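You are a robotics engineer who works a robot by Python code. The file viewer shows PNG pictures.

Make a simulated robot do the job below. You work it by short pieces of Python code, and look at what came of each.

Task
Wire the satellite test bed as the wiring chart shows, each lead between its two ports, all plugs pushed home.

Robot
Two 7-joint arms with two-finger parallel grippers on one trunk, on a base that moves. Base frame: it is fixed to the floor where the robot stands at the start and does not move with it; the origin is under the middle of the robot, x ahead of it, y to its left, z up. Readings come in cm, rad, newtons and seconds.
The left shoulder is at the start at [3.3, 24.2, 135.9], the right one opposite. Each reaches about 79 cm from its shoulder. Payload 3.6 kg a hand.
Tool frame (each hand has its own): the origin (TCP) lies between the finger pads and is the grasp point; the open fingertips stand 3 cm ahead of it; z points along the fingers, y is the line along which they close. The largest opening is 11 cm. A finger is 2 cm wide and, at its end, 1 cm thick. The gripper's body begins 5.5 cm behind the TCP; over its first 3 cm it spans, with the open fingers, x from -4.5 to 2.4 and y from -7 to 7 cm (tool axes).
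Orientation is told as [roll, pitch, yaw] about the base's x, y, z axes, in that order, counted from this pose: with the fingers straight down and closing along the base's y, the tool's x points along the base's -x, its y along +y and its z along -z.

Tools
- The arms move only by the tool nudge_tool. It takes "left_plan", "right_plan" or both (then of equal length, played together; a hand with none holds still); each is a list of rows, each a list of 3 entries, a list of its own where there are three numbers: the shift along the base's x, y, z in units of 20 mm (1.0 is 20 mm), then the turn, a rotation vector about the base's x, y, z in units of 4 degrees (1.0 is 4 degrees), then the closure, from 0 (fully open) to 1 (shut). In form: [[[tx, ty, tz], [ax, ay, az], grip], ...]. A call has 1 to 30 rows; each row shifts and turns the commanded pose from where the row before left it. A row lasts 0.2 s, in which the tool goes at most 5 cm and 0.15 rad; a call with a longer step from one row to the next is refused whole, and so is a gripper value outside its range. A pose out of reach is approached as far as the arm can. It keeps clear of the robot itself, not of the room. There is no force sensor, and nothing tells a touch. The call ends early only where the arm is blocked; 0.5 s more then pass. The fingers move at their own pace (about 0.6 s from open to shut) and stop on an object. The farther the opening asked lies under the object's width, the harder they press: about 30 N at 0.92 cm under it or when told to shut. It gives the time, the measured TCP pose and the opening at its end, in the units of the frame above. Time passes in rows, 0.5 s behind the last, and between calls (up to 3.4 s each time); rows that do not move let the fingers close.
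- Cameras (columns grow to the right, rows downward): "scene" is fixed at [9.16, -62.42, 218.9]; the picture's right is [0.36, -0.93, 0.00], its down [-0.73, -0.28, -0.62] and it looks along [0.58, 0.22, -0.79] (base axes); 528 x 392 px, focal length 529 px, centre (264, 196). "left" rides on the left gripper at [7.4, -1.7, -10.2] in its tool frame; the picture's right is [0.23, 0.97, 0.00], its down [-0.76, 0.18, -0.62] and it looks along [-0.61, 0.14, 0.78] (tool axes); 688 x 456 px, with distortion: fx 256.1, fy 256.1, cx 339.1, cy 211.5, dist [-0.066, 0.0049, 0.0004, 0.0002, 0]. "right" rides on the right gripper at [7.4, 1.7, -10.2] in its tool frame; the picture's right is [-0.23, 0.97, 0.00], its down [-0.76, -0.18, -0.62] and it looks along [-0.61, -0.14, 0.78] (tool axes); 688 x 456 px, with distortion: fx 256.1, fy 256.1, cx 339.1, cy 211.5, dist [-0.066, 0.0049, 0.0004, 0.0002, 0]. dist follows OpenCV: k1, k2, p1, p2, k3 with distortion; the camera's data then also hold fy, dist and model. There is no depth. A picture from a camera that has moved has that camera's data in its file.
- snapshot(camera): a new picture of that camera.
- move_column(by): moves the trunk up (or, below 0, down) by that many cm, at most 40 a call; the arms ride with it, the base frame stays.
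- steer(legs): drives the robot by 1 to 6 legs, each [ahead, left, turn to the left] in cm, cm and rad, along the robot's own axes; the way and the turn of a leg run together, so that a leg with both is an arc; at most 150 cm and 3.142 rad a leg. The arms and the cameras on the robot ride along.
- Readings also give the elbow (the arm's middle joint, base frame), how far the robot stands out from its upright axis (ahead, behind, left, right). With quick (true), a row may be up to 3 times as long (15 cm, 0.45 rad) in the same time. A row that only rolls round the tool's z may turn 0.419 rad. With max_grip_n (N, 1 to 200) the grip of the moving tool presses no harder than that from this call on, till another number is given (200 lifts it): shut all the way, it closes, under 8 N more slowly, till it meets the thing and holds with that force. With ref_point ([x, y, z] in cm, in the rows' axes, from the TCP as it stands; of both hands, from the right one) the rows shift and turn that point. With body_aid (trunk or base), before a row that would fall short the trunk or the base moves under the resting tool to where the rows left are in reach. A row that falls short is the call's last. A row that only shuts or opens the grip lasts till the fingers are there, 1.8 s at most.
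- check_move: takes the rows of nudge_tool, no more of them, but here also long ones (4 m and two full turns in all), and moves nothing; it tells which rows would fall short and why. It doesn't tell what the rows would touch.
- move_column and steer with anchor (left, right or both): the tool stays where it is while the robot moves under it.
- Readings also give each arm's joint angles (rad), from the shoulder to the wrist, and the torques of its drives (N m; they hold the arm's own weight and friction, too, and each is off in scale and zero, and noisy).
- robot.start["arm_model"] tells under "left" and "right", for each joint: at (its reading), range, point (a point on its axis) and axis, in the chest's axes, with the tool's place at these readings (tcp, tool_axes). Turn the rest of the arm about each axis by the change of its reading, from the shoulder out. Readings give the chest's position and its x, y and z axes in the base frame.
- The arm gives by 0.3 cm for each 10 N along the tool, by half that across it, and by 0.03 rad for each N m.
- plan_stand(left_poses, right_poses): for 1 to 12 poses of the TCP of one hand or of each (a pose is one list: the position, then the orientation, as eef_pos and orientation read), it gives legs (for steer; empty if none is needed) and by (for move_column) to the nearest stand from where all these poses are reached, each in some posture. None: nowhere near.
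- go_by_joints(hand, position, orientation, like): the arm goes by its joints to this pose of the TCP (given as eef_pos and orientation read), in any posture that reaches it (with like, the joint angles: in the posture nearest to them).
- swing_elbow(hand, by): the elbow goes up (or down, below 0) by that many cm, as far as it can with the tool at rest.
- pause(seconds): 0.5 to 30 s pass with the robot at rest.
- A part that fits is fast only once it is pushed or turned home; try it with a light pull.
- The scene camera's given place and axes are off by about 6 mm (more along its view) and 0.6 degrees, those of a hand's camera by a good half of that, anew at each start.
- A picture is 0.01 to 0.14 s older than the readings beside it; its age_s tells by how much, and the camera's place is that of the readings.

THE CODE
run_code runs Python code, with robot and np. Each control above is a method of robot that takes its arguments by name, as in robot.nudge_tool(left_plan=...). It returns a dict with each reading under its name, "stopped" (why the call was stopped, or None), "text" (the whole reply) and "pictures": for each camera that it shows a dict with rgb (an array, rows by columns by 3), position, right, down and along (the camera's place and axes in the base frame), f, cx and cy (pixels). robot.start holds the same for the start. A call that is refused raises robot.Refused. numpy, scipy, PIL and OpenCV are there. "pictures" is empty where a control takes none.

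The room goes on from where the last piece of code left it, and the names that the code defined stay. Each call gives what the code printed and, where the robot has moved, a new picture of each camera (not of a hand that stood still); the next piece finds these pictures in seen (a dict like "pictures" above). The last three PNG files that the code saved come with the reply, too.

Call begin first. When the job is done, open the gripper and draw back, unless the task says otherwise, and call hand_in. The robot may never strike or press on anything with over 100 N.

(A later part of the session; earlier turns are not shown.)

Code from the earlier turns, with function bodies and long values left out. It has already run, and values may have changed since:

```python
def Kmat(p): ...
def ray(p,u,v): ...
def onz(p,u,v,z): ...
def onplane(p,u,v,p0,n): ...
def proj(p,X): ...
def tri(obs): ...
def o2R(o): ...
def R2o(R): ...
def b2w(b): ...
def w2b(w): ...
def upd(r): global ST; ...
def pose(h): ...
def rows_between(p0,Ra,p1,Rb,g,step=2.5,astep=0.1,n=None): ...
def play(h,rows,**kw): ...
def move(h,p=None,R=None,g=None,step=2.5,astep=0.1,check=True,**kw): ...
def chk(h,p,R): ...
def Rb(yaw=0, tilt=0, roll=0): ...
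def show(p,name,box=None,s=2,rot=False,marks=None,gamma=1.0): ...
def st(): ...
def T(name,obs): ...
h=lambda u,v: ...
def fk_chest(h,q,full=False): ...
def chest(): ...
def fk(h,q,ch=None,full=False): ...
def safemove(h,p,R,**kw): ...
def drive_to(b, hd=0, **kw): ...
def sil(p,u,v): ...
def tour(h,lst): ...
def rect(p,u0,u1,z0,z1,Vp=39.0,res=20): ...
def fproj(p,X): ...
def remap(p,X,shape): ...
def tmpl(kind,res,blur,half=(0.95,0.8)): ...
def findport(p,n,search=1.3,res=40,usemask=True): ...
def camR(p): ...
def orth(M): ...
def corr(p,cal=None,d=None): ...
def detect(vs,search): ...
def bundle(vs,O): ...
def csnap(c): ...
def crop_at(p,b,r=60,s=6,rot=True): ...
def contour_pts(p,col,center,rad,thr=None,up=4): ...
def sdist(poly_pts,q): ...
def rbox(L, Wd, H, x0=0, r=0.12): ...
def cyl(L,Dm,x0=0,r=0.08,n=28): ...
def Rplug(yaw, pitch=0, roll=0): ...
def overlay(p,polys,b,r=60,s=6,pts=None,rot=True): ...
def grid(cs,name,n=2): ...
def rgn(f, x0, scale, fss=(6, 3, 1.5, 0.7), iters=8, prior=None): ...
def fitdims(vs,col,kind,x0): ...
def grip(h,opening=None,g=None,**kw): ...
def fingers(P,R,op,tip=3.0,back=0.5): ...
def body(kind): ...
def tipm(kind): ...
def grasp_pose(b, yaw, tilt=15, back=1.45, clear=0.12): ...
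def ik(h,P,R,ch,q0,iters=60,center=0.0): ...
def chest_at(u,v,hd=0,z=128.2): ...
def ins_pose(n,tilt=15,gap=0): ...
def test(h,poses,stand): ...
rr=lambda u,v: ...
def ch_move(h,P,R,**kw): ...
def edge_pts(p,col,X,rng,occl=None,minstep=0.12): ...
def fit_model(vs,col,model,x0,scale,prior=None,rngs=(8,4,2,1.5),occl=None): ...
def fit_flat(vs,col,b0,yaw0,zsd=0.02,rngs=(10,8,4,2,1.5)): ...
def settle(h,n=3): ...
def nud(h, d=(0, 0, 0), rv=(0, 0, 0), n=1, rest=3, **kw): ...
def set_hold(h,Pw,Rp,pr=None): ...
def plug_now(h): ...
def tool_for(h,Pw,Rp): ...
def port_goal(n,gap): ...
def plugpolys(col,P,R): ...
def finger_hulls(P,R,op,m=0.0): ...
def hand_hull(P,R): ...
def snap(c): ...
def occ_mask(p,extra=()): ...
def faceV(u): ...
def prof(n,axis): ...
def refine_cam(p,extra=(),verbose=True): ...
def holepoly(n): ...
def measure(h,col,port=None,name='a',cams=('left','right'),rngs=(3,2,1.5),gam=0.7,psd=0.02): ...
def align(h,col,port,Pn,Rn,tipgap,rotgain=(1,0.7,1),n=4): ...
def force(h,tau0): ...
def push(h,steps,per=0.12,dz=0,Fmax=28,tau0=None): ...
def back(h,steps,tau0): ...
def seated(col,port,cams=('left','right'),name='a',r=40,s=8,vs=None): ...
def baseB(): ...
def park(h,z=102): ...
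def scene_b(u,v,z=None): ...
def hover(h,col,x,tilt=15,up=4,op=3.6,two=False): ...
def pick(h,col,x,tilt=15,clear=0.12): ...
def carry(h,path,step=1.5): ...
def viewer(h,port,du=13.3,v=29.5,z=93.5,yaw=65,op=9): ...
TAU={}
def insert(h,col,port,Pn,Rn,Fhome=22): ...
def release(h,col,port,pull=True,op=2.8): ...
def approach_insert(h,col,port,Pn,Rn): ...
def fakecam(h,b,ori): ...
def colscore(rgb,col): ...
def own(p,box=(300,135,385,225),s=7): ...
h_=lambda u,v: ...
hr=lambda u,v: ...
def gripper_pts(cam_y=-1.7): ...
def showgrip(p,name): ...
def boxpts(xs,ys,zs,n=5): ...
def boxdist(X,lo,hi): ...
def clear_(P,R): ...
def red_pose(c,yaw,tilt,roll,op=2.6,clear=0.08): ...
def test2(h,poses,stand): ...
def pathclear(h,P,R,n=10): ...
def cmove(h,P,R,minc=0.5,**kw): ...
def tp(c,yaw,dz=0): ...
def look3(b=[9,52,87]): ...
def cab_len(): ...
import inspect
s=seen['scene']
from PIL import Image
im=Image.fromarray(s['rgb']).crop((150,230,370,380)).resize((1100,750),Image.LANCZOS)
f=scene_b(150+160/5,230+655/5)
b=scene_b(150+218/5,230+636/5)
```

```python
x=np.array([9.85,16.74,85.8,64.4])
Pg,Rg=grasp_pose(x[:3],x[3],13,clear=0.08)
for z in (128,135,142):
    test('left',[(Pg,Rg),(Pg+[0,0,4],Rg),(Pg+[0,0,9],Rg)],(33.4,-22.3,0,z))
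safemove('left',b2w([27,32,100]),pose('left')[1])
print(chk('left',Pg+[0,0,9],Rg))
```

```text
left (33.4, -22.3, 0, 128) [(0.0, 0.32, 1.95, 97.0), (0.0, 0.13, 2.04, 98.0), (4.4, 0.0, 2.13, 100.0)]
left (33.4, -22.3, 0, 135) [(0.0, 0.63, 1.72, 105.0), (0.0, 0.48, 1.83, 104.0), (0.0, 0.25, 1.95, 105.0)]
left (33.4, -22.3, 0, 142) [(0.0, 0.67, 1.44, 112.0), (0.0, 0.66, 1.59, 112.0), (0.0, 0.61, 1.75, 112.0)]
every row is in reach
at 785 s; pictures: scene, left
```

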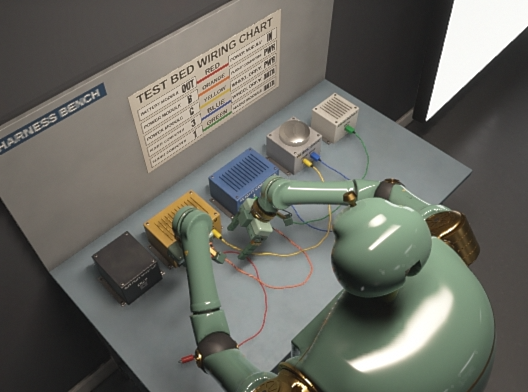

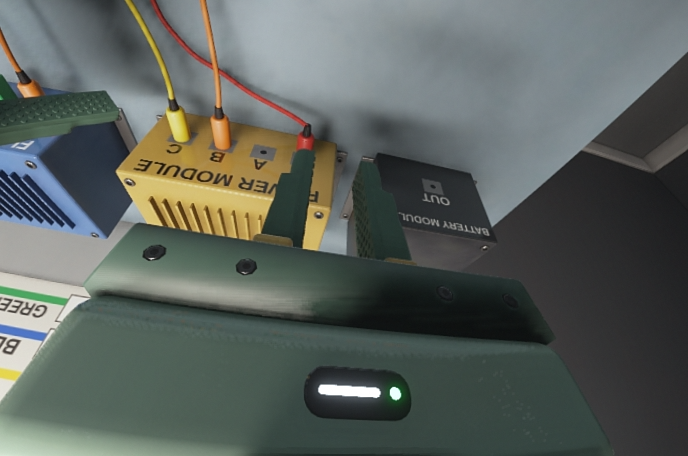

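```python
upd(robot.move_column(by=10)); st()
x=hover('left','red',x,tilt=13); print(x); st()
```

```text
left B [ 27.034  32.007 109.8  ] ori [ -0.1 -13.   66.3] open 2.44 q [0.822, -0.077, -0.513, 1.319, 1.087, -2.342, 1.408] elbow [ 13.06    4.878 118.   ]
right B [ 42.329  29.392 104.96 ] ori [ -0.1 -34.8 130.7] open 9.02 q [0.892, 0.546, -1.063, 1.534, 1.517, -1.23, -0.017] elbow [ 71.524   3.06  120.6  ]
base B [ 33.374 -22.31    0.   ] hd 0.29121689663625794 chest [ 33.326 -20.996 137.84 ] [0.4036, 0.9144, -0.0313] out [57.7, 30.3, 29.9, 46.0] [-49.5, 26.8] t 787.0
left 2 patches d [-0.01   0.027 -0.027  0.001 -0.001 -0.001] res px 0.06 ['OUT']
fit red [ 9.879 16.953 85.796 65.349] n 97 med 0.31
[ 9.879 16.953 85.796 65.349]
left B [11.819 15.852 92.4  ] ori [ -0.1 -13.2 130.5] open 3.55 q [0.133, 0.126, -0.33, 1.733, 0.693, -2.192, 2.199] elbow [  6.233 -13.399 107.44 ]
right B [ 42.392  29.497 104.96 ] ori [ -0.2 -34.8 130.7] open 9.02 q [0.89, 0.545, -1.063, 1.525, 1.515, -1.227, -0.026] elbow [ 71.417   3.177 120.94 ]
base B [ 33.374 -22.31    0.   ] hd 0.29121689663625794 chest [ 33.377 -21.061 138.09 ] [0.4037, 0.9144, -0.0298] out [57.7, 30.3, 33.1, 45.9] [-49.5, 26.8] t 792.2
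at 792 s; pictures: scene, right, left, a.png
```

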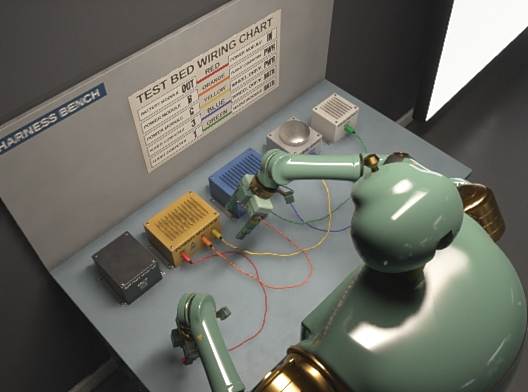

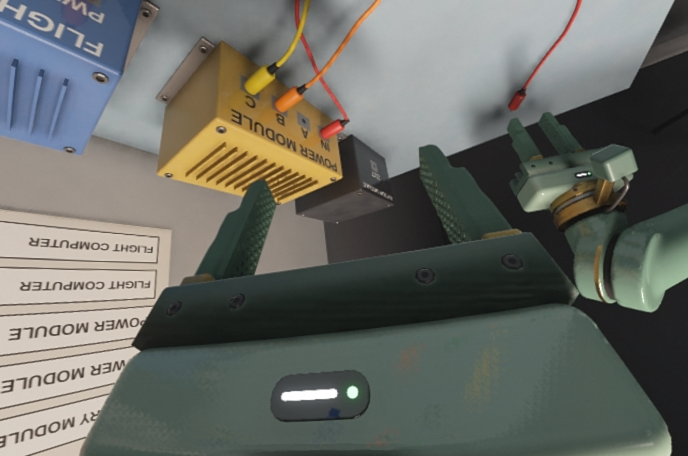

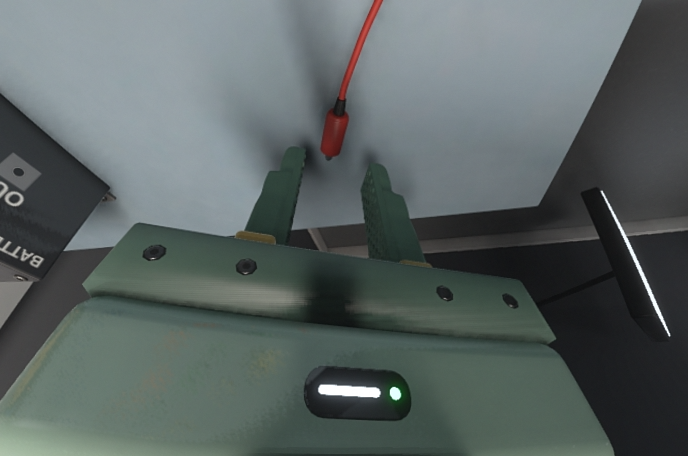

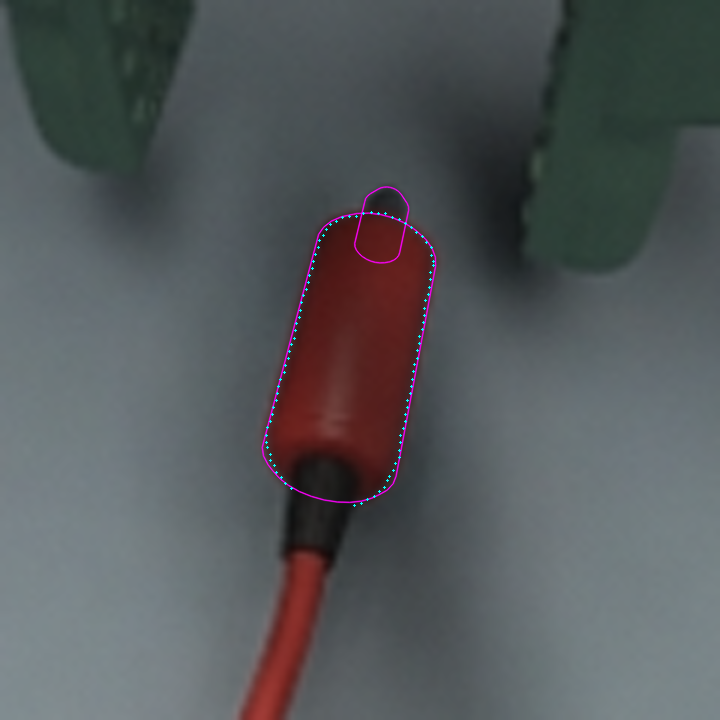

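```python
pick('left','red',x,tilt=13,clear=0.07)
nud('left',[0,0,5],n=4,rest=2)
st()
```

```text
err [-0.03  0.05 -0.04] opening 1.35
left B [11.637 16.088 93.22 ] ori [  0.  -13.1 131.6] open 1.35 q [0.143, 0.099, -0.3, 1.744, 0.703, -2.244, 2.211] elbow [  7.195 -13.026 107.33 ]
right B [ 42.388  29.506 104.95 ] ori [ -0.2 -34.8 130.7] open 9.02 q [0.888, 0.543, -1.063, 1.525, 1.515, -1.227, -0.026] elbow [ 71.417   3.177 120.94 ]
base B [ 33.374 -22.31    0.   ] hd 0.29121689663625794 chest [ 33.373 -21.052 138.1  ] [0.4037, 0.9144, -0.0298] out [57.7, 30.3, 32.2, 45.9] [-49.5, 26.8] t 797.6
at 798 s; pictures: scene, left
```

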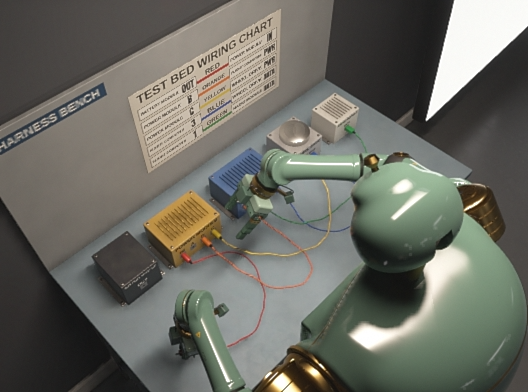

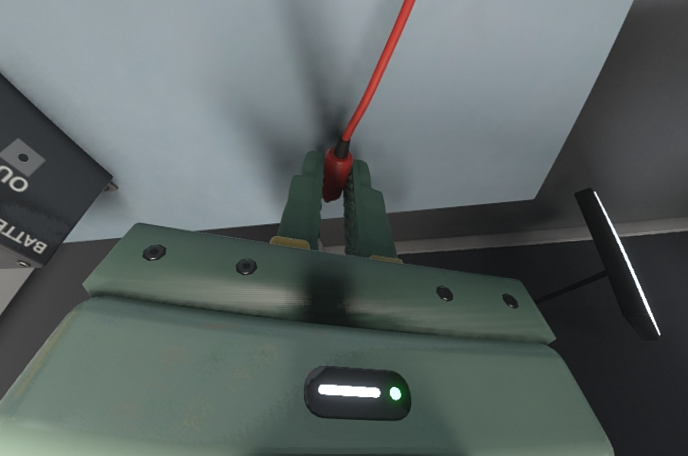

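```python
print(carry('left',[([12,24,91.5],35),([15.3,30,91.5],0)]))
r=upd(robot.move_column(by=-10,anchor='both')); print(r['stopped']); st()
```

```text
True
None
left B [15.432 27.947 94.08 ] ori [  0.2 -12.9  66. ] open 1.35 q [0.616, 0.298, -0.532, 1.679, 1.229, -2.255, 1.361] elbow [  1.168   0.338 103.25 ]
right B [ 42.39   29.452 105.12 ] ori [ -0.2 -34.8 130.7] open 9.02 q [1.093, 0.625, -1.045, 1.745, 1.665, -1.428, 0.23] elbow [ 73.778   6.307 115.34 ]
base B [ 33.374 -22.31    0.   ] hd 0.29121689663625794 chest [ 33.376 -19.486 128.25 ] [0.4027, 0.9122, -0.0764] out [57.7, 30.3, 39.0, 48.0] [-39.5, 36.8] t 803.6
at 804 s; pictures: scene, left
```

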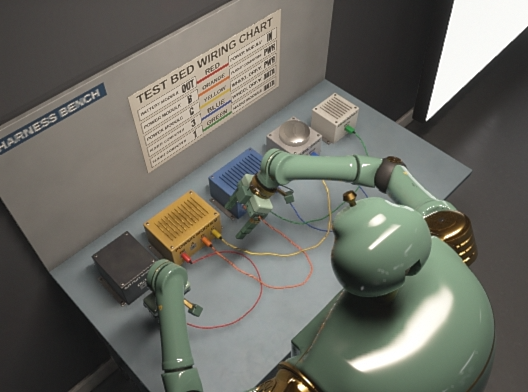

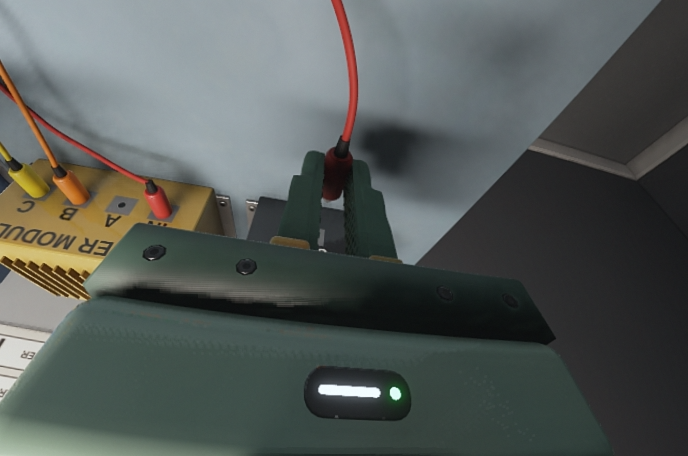

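```python
carry('left',[([15.28,35,90.5],0)])
safemove('left',*tool_for('left',*port_goal('OUT',2.8)),step=1);settle('left')
viewer('right','OUT',z=95)
Pn,Rn,vs=measure('left','red','OUT',psd=0.03,rngs=(4,3,2,1.5)); st()
```

```text
left 7 patches d [ 0.003 -0.068 -0.057 -0.002  0.001 -0.002] res px 0.28 ['OUT', 'A']
right 12 patches d [ 0.002 -0.013  0.015 -0.002 -0.001 -0.001] res px 0.46 ['OUT', 'A']
shift [ 0.058 -0.068  0.009] rot [-0.   0.6 -0.2] n [73, 21] med 0.29 | roll,pitch(down),yaw err [-0.1  0.5 -0.4]
front-port [ 0.036 -2.801 -0.16 ]  tip-port [ 0.04  -1.951 -0.167]
left B [15.355 34.535 91.3  ] ori [ -0.1 -13.2  66. ] open 1.35 q [0.768, 0.232, -0.574, 1.297, 1.056, -1.932, 1.087] elbow [  3.575   4.004 106.17 ]
right B [28.747 29.486 94.97 ] ori [ -0.1 -34.8 130.9] open 9.02 q [0.995, 0.232, -1.18, 1.412, 1.321, -1.229, 0.216] elbow [ 61.843   7.715 109.92 ]
base B [ 33.378 -22.319   0.   ] hd 0.29121689663625794 chest [ 33.38  -19.495 128.25 ] [0.4027, 0.9122, -0.0763] out [59.8, 30.3, 37.1, 36.0] [-39.5, 36.8] t 809.7
at 810 s; pictures: scene, right, left, a.png
```

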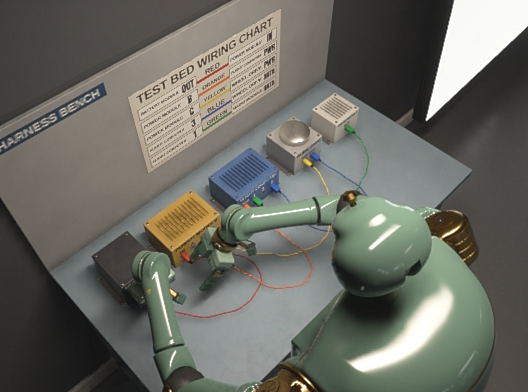

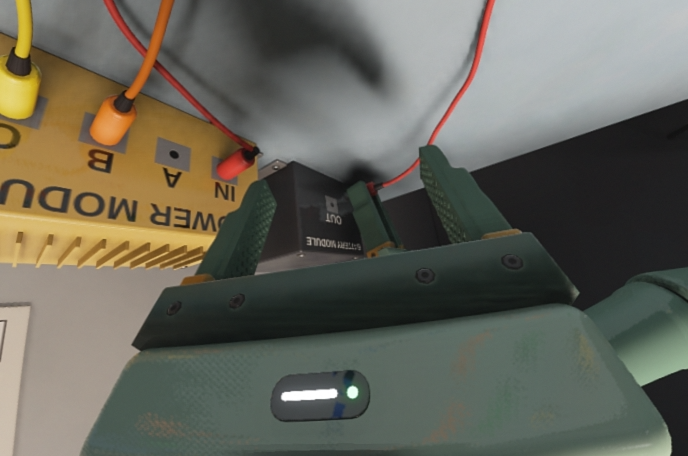

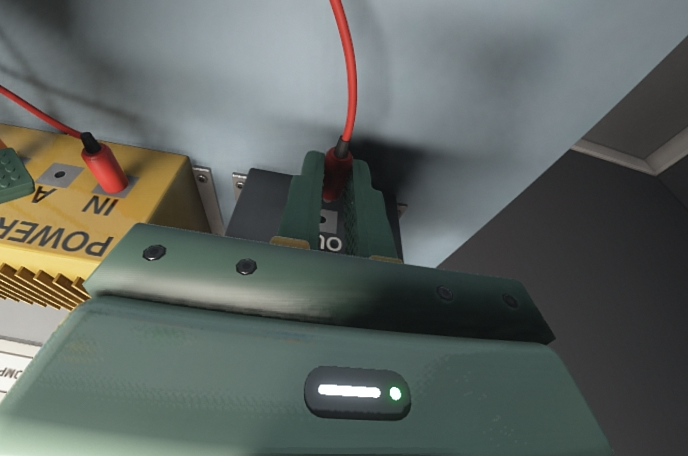

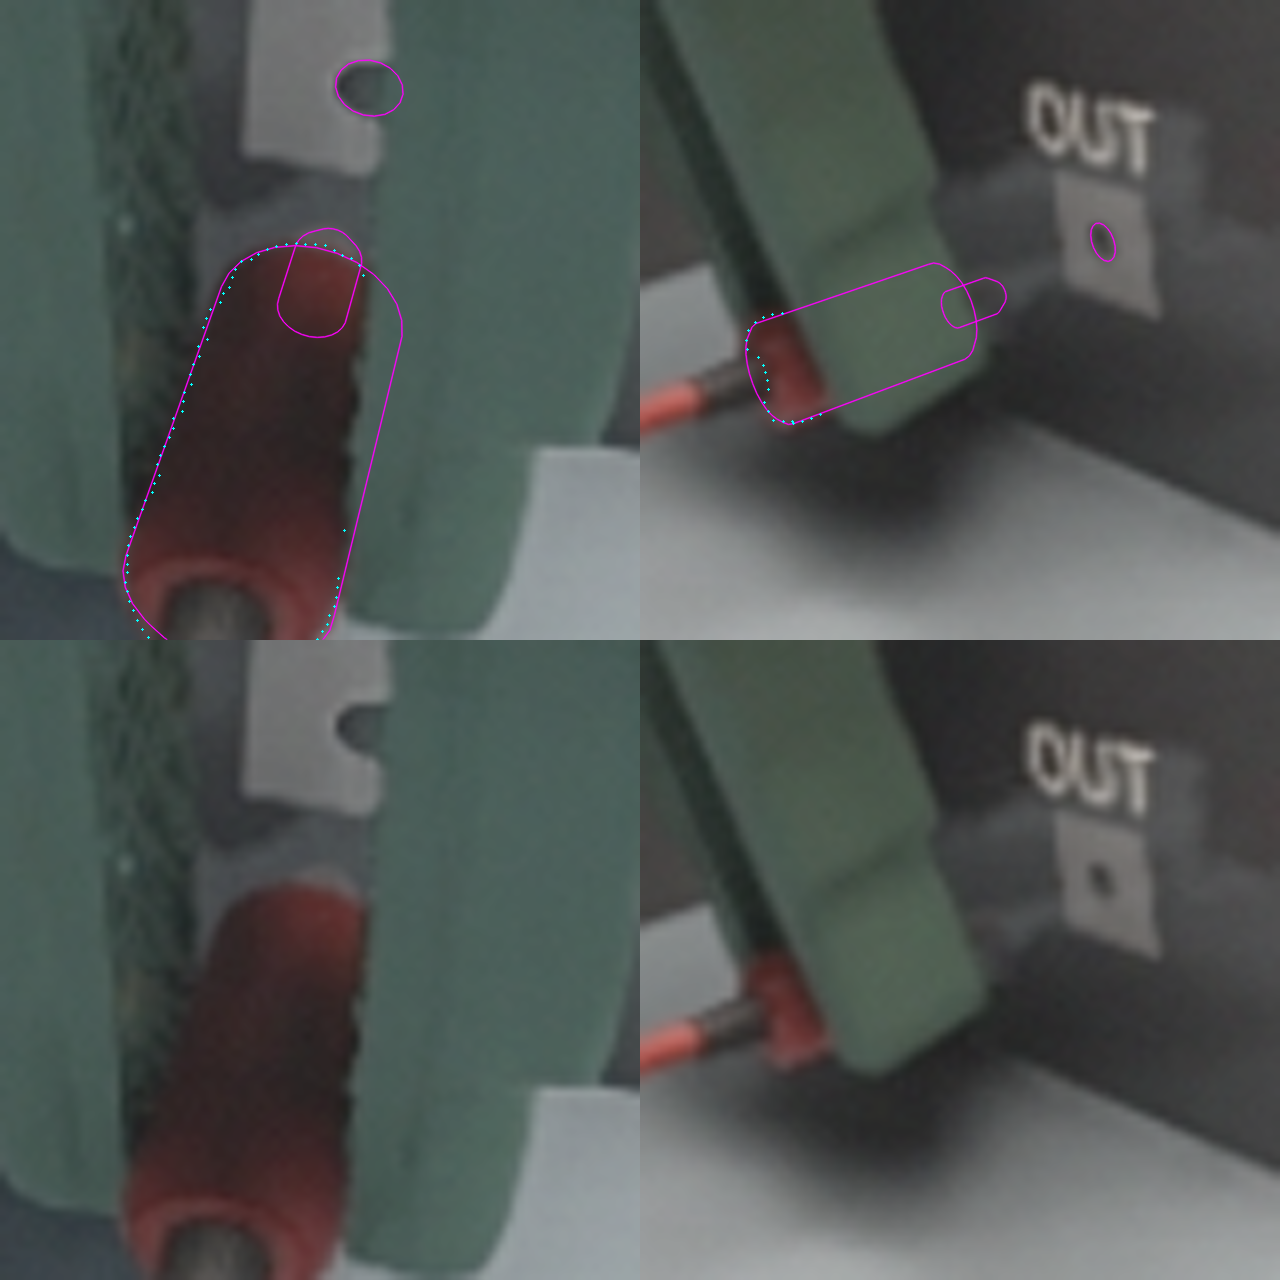

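```python
set_hold('left',Pn,Rn)
out=approach_insert('left','red','OUT',Pn,Rn)
```

```text
moved [-0.018  1.541  0.155] [ 0.  -0.2  0.4] reading moved [0.046 1.422 0.08 ]
left 6 patches d [-0.041 -0.08  -0.117 -0.002  0.002 -0.001] res px 0.21 ['A']
right 10 patches d [ 0.067  0.145  0.021 -0.002 -0.    -0.004] res px 0.45 ['A']
shift [ 0.022 -0.076 -0.021] rot [-0.  -0.2 -0.1] n [68, 18] med 0.26 | roll,pitch(down),yaw err [-0.1  0.1 -0.1]
front-port [ 0.025 -1.326 -0.018]  tip-port [ 0.023 -0.476 -0.019]
depth cmd:meas/force -0.23:-0.20/-0N 0.02:0.00/1N 0.27:0.18/2N 0.52:0.33/6N 0.77:0.33/8N 1.02:0.66/9N 1.17:1.11/8N 1.32:0.93/8N 1.47:0.94/13N 1.62:0.95/16N 1.77:0.95/22N 1.92:0.97/25N | L 0.85 F [-1. 25.  3.] side [-0.06  0.03]
left 4 patches d [-0.1    0.018  0.052 -0.001  0.001 -0.001] res px 0.43 ['A']
right 8 patches d [ 0.011 -0.067 -0.237 -0.001  0.    -0.002] res px 0.21 ['A']
shift [ 0.151 -0.044  0.065] rot [0. 0. 0.] n [31, 17] med 0.37 | roll,pitch(down),yaw err [-0.2  1.7 -0.3]
front-port [0.125 0.011 0.019]  tip-port [ 0.127  0.86  -0.006]
at 822 s; pictures: scene, left, b.png, a.png
```

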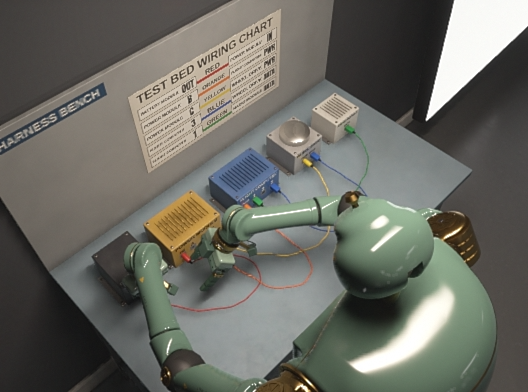

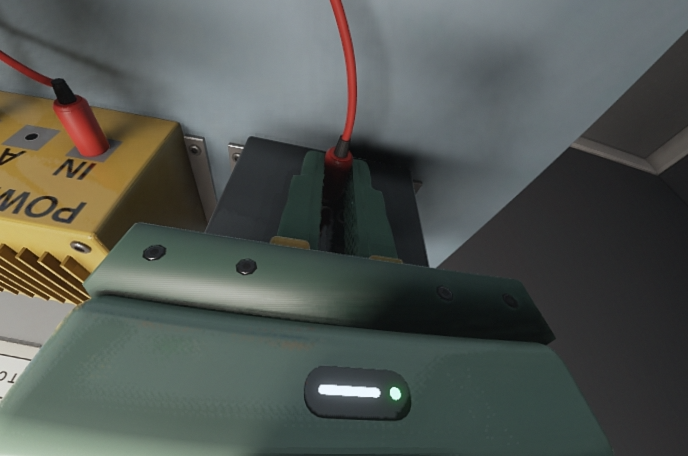

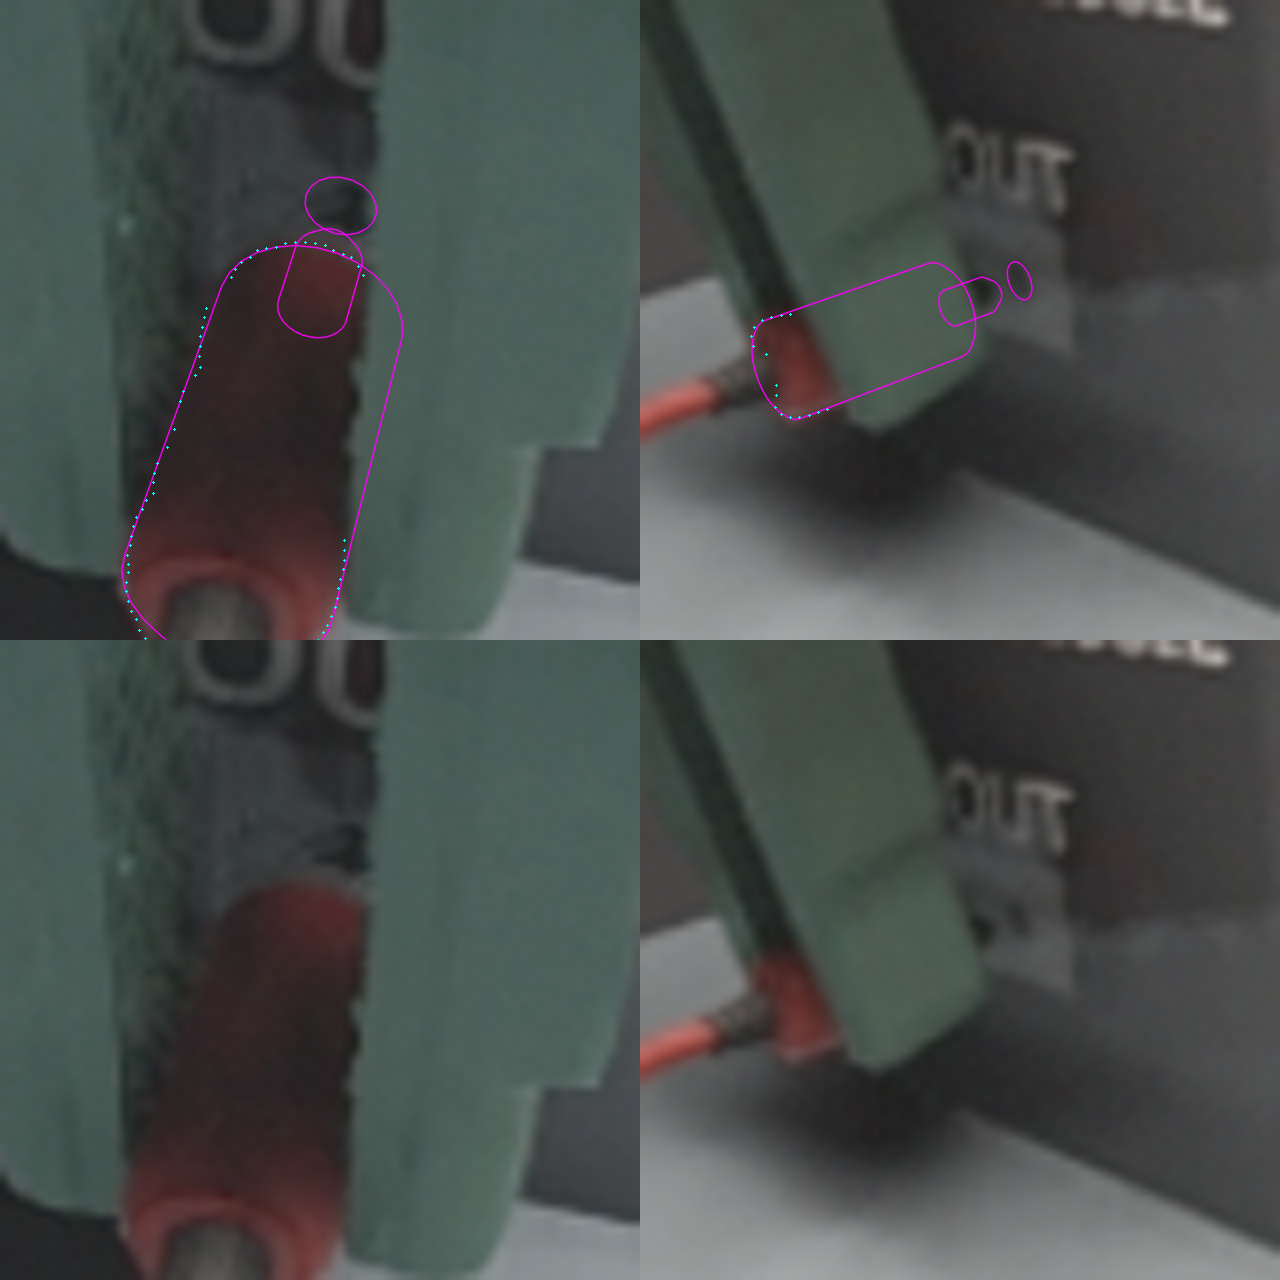

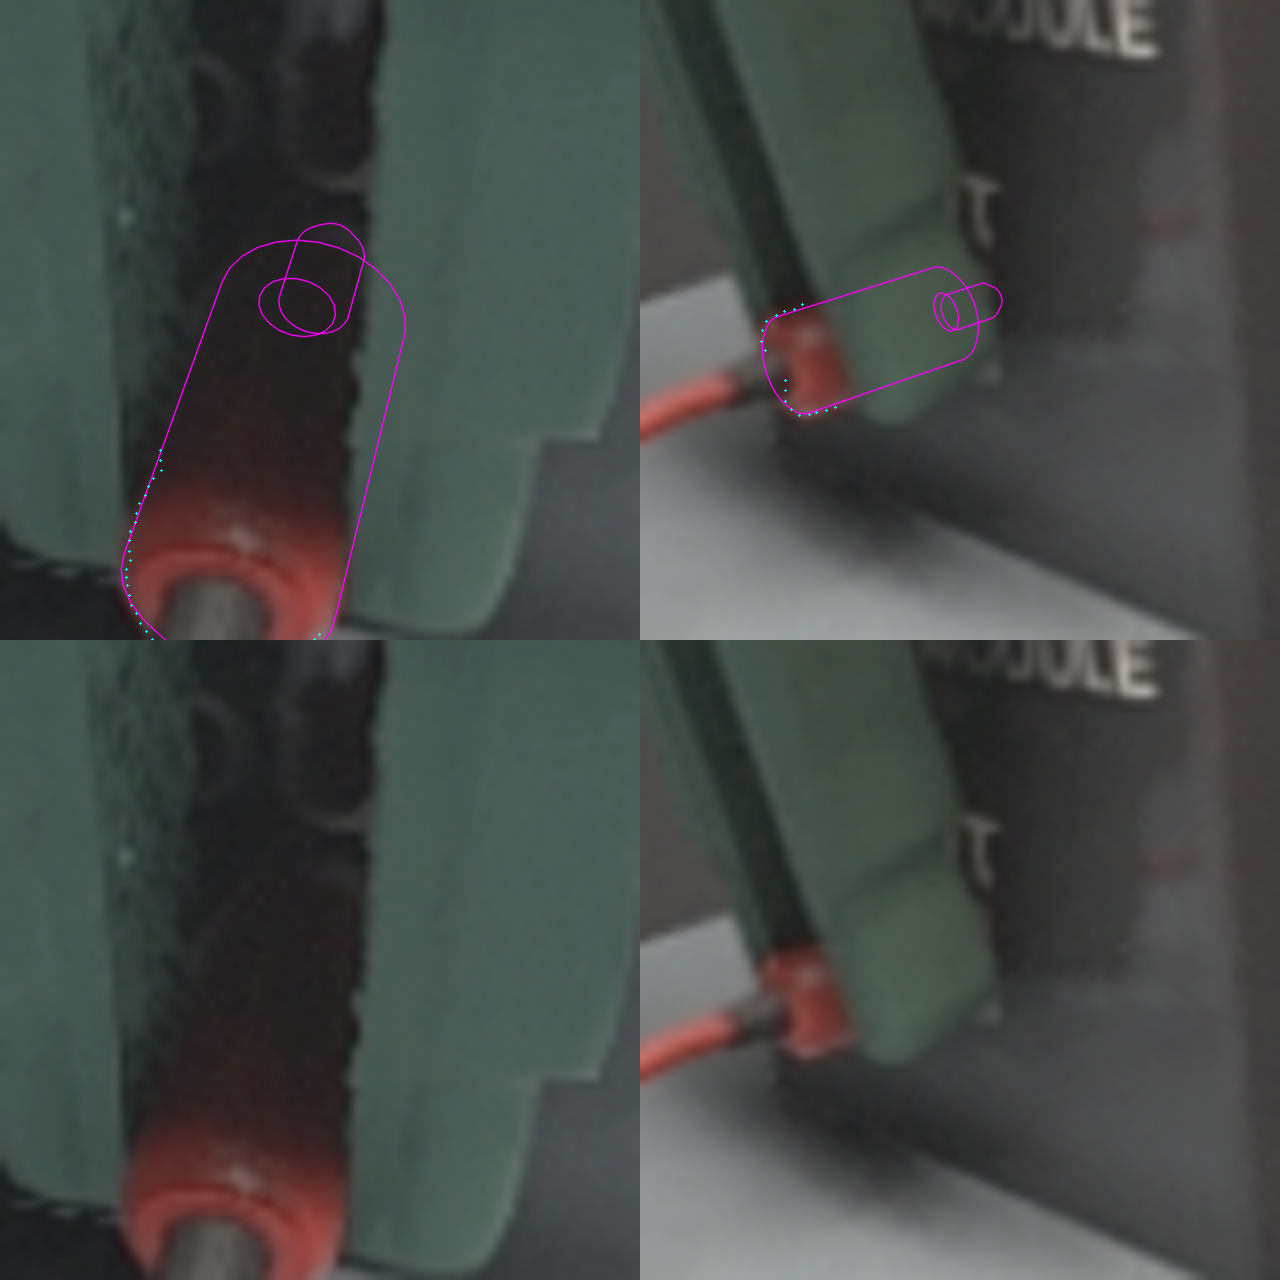

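```python
release('left','red','OUT',op=2.8); st()
```

```text
back cmd:meas/force 0.35:-0.01/17N 0.60:-0.02/11N 0.75:-0.03/5N 0.85:-0.04/5N 0.95:-0.04/2N 1.05:-0.05/-2N 0.70:-0.04/5N 0.45:-0.02/12N 0.80:-0.04/3N
left 10 patches d [-0.01  -0.026 -0.009 -0.001  0.002 -0.001] res px 0.36 ['A']
right 11 patches d [-0.021 -0.028  0.063 -0.002  0.    -0.002] res px 0.37 ['A']
OUT red front-port [0.03 0.02 0.04] rot [ 0.1  0.  -0. ] n [92, 58] med 0.2
left B [15.332 36.309 95.77 ] ori [ -0.1 -13.3  66.5] open 2.85 q [0.859, 0.197, -0.529, 1.269, 1.119, -2.061, 1.129] elbow [  4.297   5.924 107.82 ]
right B [28.678 29.641 94.91 ] ori [ -0.1 -34.8 130.9] open 9.02 q [0.995, 0.23, -1.18, 1.41, 1.319, -1.225, 0.215] elbow [ 61.843   7.715 109.92 ]
base B [ 33.374 -22.31    0.   ] hd 0.29121689663625794 chest [ 33.45  -19.529 128.31 ] [0.4026, 0.9122, -0.0764] out [61.8, 30.3, 36.1, 36.0] [-39.5, 36.8] t 832.6
at 833 s; pictures: scene, left, a.png
```

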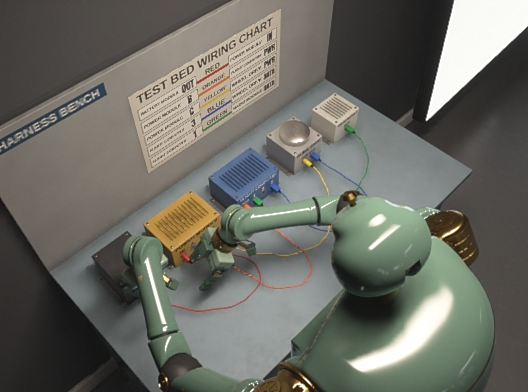

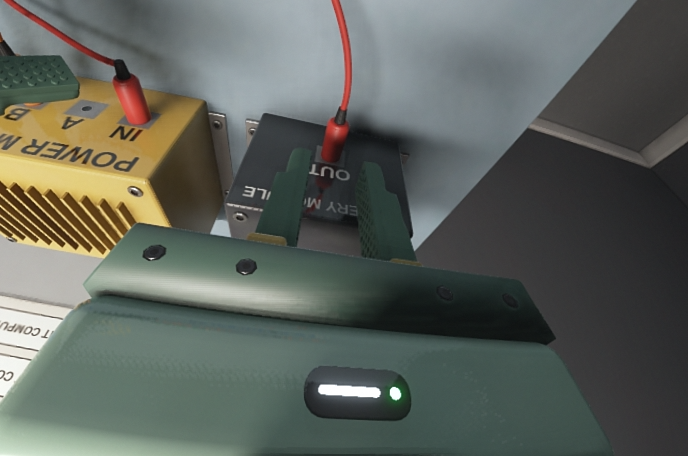

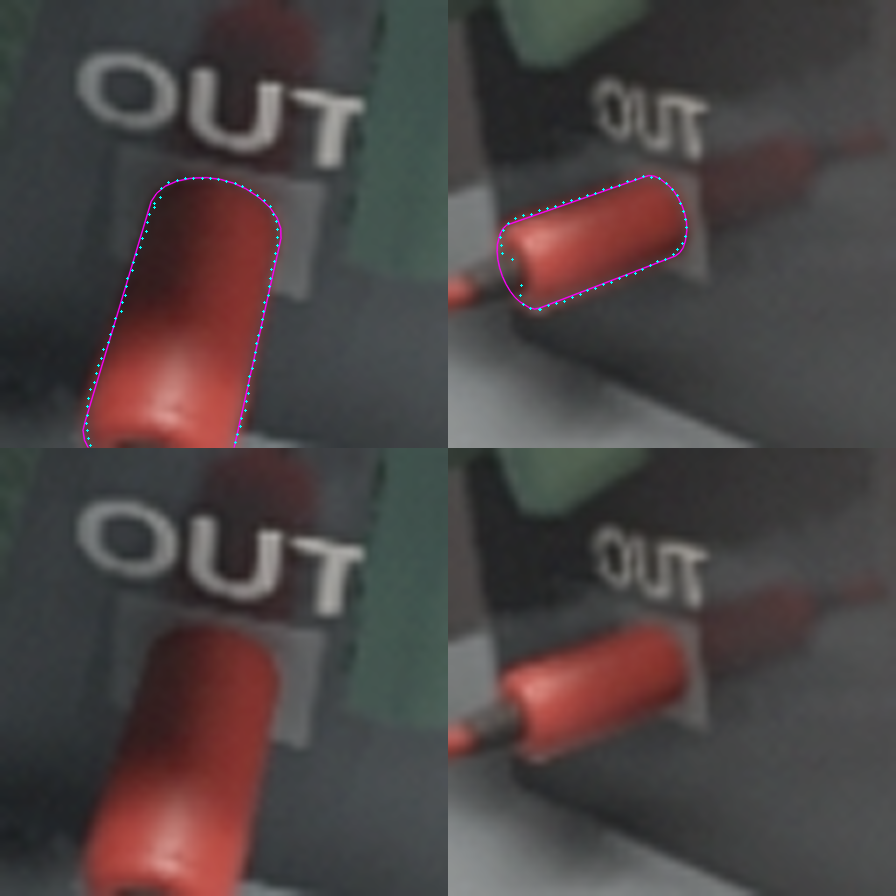

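```python
safemove('right',b2w([36,25,104]),pose('right')[1])
park('right')
safemove('left',b2w([17,32,101]),pose('left')[1])
grip('left',9)
safemove('left',b2w([31,34,101]),Rb(0,15)); settle('left')
a=snap('left'); show(a,'a',box=(120,0,560,240),s=2.5,rot=True)
s=snap('scene'); Image.fromarray(s['rgb']).crop((90,170,350,350)).resize((1040,720),Image.LANCZOS).save('b.png'); st()
```

```text
move err right [ 0.108 -0.272  0.11 ] 0.21
move err left [ 0.071 -0.294 -0.07 ] 0.34
left B [ 31.085  33.701 100.91 ] ori [ -0.2 -14.9  66.3] open 8.96 q [0.949, -0.094, -0.661, 1.251, 1.112, -2.246, 1.482] elbow [ 13.911   7.49  109.94 ]
right B [ 53.202  21.765 102.07 ] ori [  0.2 -31.9  85.7] open 9.02 q [0.913, 0.974, -1.086, 2.248, 1.227, -1.557, 1.295] elbow [ 81.854  -2.072 115.75 ]
base B [ 33.374 -22.31    0.   ] hd 0.29121689663625794 chest [ 33.476 -19.539 128.31 ] [0.4027, 0.9122, -0.0764] out [58.9, 30.3, 30.1, 55.6] [-39.5, 36.8] t 840.5
at 841 s; pictures: scene, right, left, a.png, b.png
```

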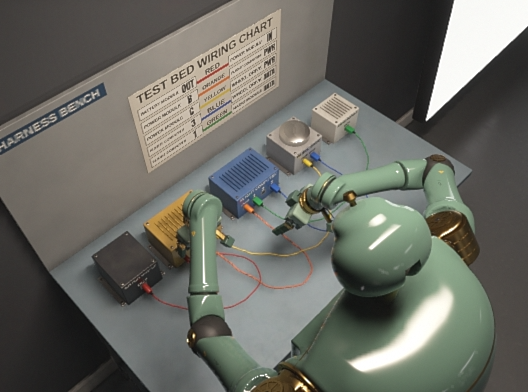

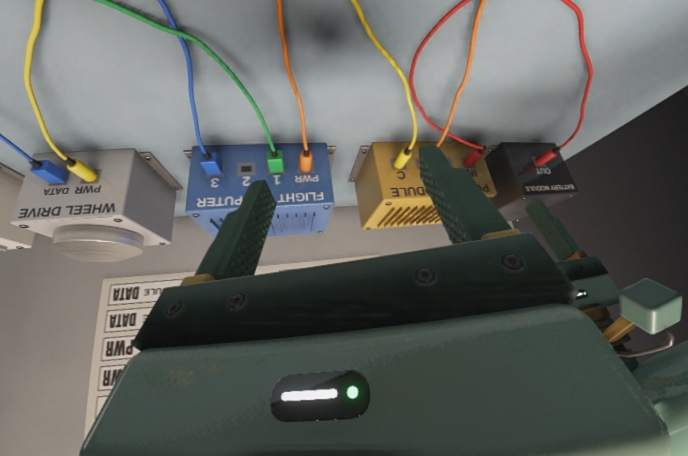

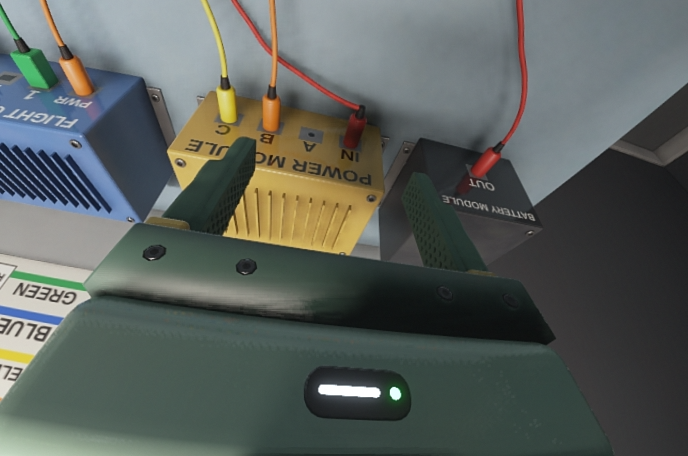

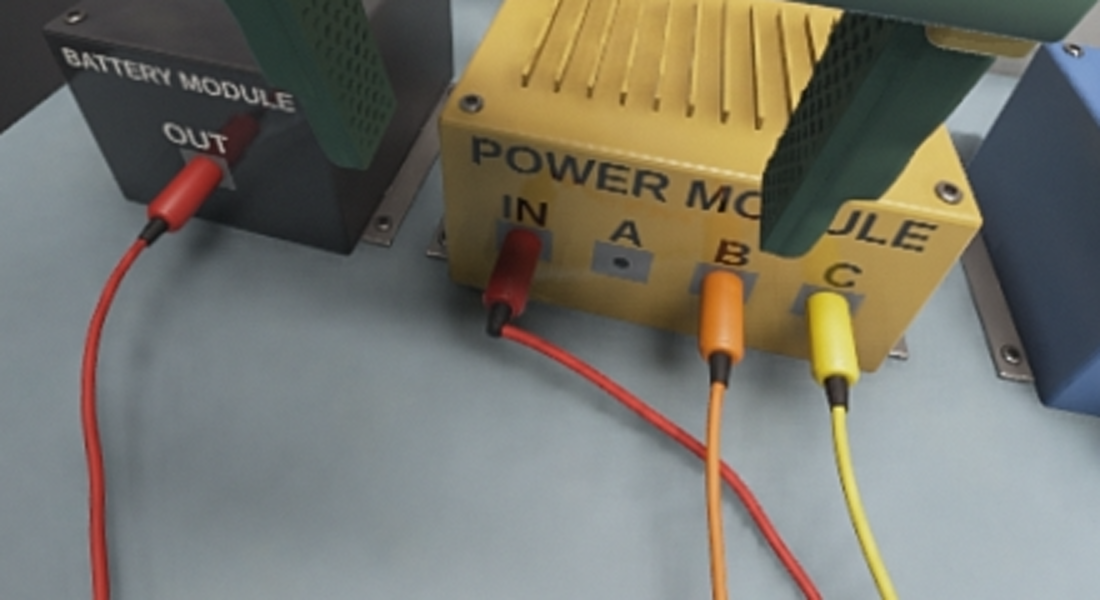

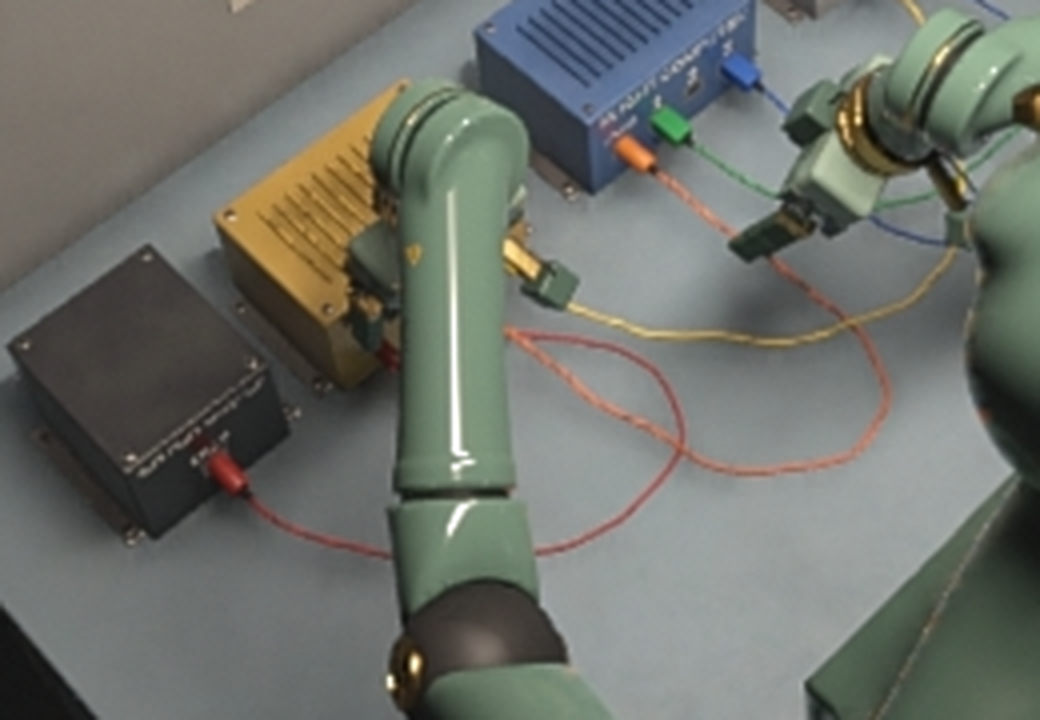

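```python
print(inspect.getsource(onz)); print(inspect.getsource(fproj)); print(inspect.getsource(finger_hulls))
a=refine_cam(snap('left')); b=refine_cam(snap('right'))
def redness(v):
    I=v['rgb'].astype(float); return (I[...,0]-1.6*I[...,1])/(I[...,0]+20)*( (I[...,2]>0.8*I[...,1]))
ra=redness(a); rb=redness(b)
from scipy import ndimage as ndi
for u in [352,340,325,310,295,285,265,255,245]:
    col=ra[5:112,u]; vv=np.argmax(ndi.gaussian_filter1d(col,1))+5
    best=[]
    for z in np.arange(85.2,89.6,0.1):
        p=onz(a,u,vv,z); pw=p if abs(p[0])>0 and False else p
        best.append((z,p))
    print(u,vv,[np.round(onz(a,u,vv,z),1) for z in (85.3,87,89)])
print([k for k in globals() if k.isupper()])
```

```text
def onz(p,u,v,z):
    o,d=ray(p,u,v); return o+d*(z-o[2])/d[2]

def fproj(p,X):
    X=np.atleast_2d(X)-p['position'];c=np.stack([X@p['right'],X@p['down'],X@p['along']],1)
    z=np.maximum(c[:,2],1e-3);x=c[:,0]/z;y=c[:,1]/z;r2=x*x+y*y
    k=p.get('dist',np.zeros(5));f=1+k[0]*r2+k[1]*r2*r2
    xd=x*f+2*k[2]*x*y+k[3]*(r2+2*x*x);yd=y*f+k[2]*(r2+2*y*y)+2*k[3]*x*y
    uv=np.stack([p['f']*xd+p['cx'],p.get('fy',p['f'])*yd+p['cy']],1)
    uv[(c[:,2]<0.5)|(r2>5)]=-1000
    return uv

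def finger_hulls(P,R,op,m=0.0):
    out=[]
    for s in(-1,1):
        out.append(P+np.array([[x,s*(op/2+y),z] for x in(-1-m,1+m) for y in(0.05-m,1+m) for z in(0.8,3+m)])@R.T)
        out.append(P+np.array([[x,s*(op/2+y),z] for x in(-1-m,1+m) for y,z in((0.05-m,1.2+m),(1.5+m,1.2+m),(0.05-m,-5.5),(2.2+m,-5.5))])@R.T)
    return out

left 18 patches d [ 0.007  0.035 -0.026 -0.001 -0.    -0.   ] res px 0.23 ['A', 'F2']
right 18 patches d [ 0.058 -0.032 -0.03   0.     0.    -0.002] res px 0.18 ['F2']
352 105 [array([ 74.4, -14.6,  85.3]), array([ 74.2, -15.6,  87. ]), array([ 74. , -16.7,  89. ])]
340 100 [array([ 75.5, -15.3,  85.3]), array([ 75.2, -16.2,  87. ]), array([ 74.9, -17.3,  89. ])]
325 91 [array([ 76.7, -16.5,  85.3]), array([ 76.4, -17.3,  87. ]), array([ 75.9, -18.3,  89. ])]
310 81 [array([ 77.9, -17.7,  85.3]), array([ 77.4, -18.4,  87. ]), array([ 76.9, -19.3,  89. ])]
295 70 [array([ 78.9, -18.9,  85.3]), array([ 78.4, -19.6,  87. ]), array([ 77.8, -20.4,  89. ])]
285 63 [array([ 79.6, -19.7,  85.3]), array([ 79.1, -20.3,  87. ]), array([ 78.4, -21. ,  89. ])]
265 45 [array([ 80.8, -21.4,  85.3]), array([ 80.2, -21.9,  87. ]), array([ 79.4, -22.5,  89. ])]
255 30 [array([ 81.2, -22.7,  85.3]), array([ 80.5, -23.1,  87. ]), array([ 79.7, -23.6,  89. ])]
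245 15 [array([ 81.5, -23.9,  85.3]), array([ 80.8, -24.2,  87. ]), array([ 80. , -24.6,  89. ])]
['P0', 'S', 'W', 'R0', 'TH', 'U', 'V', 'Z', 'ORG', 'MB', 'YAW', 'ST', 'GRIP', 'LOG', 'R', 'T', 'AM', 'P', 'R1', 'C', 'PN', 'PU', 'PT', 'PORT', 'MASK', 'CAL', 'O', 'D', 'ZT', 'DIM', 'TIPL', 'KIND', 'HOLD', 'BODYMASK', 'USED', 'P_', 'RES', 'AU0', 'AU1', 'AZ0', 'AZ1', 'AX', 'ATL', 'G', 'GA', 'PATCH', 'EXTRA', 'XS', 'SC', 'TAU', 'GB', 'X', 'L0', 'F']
at 841 s; pictures: none, as the robot has not moved
```

```python
def cable3d(a,b,pts):
    ra=redness(a); rb=ndi.gaussian_filter(redness(b),0.7); out=[]
    for u,vv in pts:
        zs=np.arange(85.0,89.8,0.05); Ps=np.array([onz(a,u,vv,z) for z in zs]); uv=fproj(b,Ps)
        sc=ndi.map_coordinates(rb,[uv[:,1],uv[:,0]],order=1); k=np.argmax(sc)
        out.append(w2b(Ps[k])); print(u,vv,w2b(Ps[k]).round(1),round(sc[k],2))
    return np.array(out)
cab=cable3d(a,b,[(352,105),(340,100),(325,91),(310,81),(295,70),(285,63),(265,45),(255,30),(245,15)])
# module top front corners
for z in (92,93,94,95): print(z,w2b(onz(a,384,191,z)).round(1),w2b(onz(a,168,153,z)).round(1))
for yaw in (0,25,55):
    for tilt in (15,25):
        R=Rb(yaw,tilt); tip=b2w([32.5,33.3,85.8]); P=tip-3*R[:,2]
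        cs=np.array([w2b(P+R@[x,y,z]) for x in(-4.5,2.4) for y in(-7,7) for z in(-5.5,-8.5)])
        k=cs[:,1]>38.4
        print(yaw,tilt,'max V',cs[:,1].max().round(1),'min z',cs[:,2].min().round(1),'z of those near module',cs[k,2].round(1))
        test('left',[(P,R)],(33.4,-22.3,0,128))
```

```text
352 105 [30.  35.5 89. ] 0.29
340 100 [31.  35.9 88. ] 0.29
325 91 [32.4 35.5 87.8] 0.26
310 81 [33.7 34.8 88.2] 0.25
295 70 [35.1 34.3 87.9] 0.18
285 63 [36.1 34.4 86.9] 0.23
265 45 [37.5 32.9 88. ] 0.24
255 30 [38.9 32.9 85.4] 0.19
245 15 [39.7 32.  85.3] 0.23
92 [24.9 41.9 92. ] [45.4 42.3 92. ]
93 [25.3 40.8 93. ] [44.7 41.3 93. ]
94 [25.8 39.8 94. ] [43.9 40.2 94. ]
95 [26.3 38.7 95. ] [43.2 39.1 95. ]
0 15 max V 35.4 min z 93.4 z of those near module []
left (33.4, -22.3, 0, 128) [(0.0, 0.44, 1.05, 111.0)]
0 25 max V 33.8 min z 92.5 z of those near module []
left (33.4, -22.3, 0, 128) [(0.0, 0.49, 1.22, 108.0)]
25 15 max V 38.2 min z 93.4 z of those near module []
left (33.4, -22.3, 0, 128) [(0.0, 0.35, 0.92, 112.0)]
25 25 max V 36.7 min z 92.5 z of those near module []
left (33.4, -22.3, 0, 128) [(0.0, 0.35, 1.03, 110.0)]
55 15 max V 40.3 min z 93.4 z of those near module [95.2 98.1]
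left (33.4, -22.3, 0, 128) [(0.0, 0.18, 0.61, 114.0)]
55 25 max V 39.3 min z 92.5 z of those near module [95.4 98.1]
left (33.4, -22.3, 0, 128) [(0.0, 0.11, 0.56, 114.0)]
at 841 s; pictures: none, as the robot has not moved
```

```python
def tipto(b,R,step=1.0):
    return safemove('left',b2w(b)-3*R[:,2],R,step=step)
Rp=Rb(0,17)
grip('left',0.0)
tipto([33,37.3,93],Rp,1.5); settle('left')
tipto([33,37.3,86.3],Rp,0.7); settle('left',2)
v0=snap('left')
tau0=TAU['left']
for b_ in ([33,34.5,86.2],[32.5,32,86.1]):
    tipto(b_,Rp,0.5); print(b_,force('left',tau0).round(1))
v1=snap('left')
def two(vs,name,box=(170,0,500,230),s=2):
    ims=[np.array(Image.fromarray(v['rgb']).crop(box).rotate(180).resize(((box[2]-box[0])*s,(box[3]-box[1])*s),Image.LANCZOS)) for v in vs]
    Image.fromarray(np.hstack(ims)).save(name+'.png')
two([v0,v1],'a')
```

```text
[33, 34.5, 86.2] [ 3.1 -2.3  2.1]
[32.5, 32, 86.1] [ 1.8 -3.9  1.5]
at 849 s; pictures: scene, left, a.png
```

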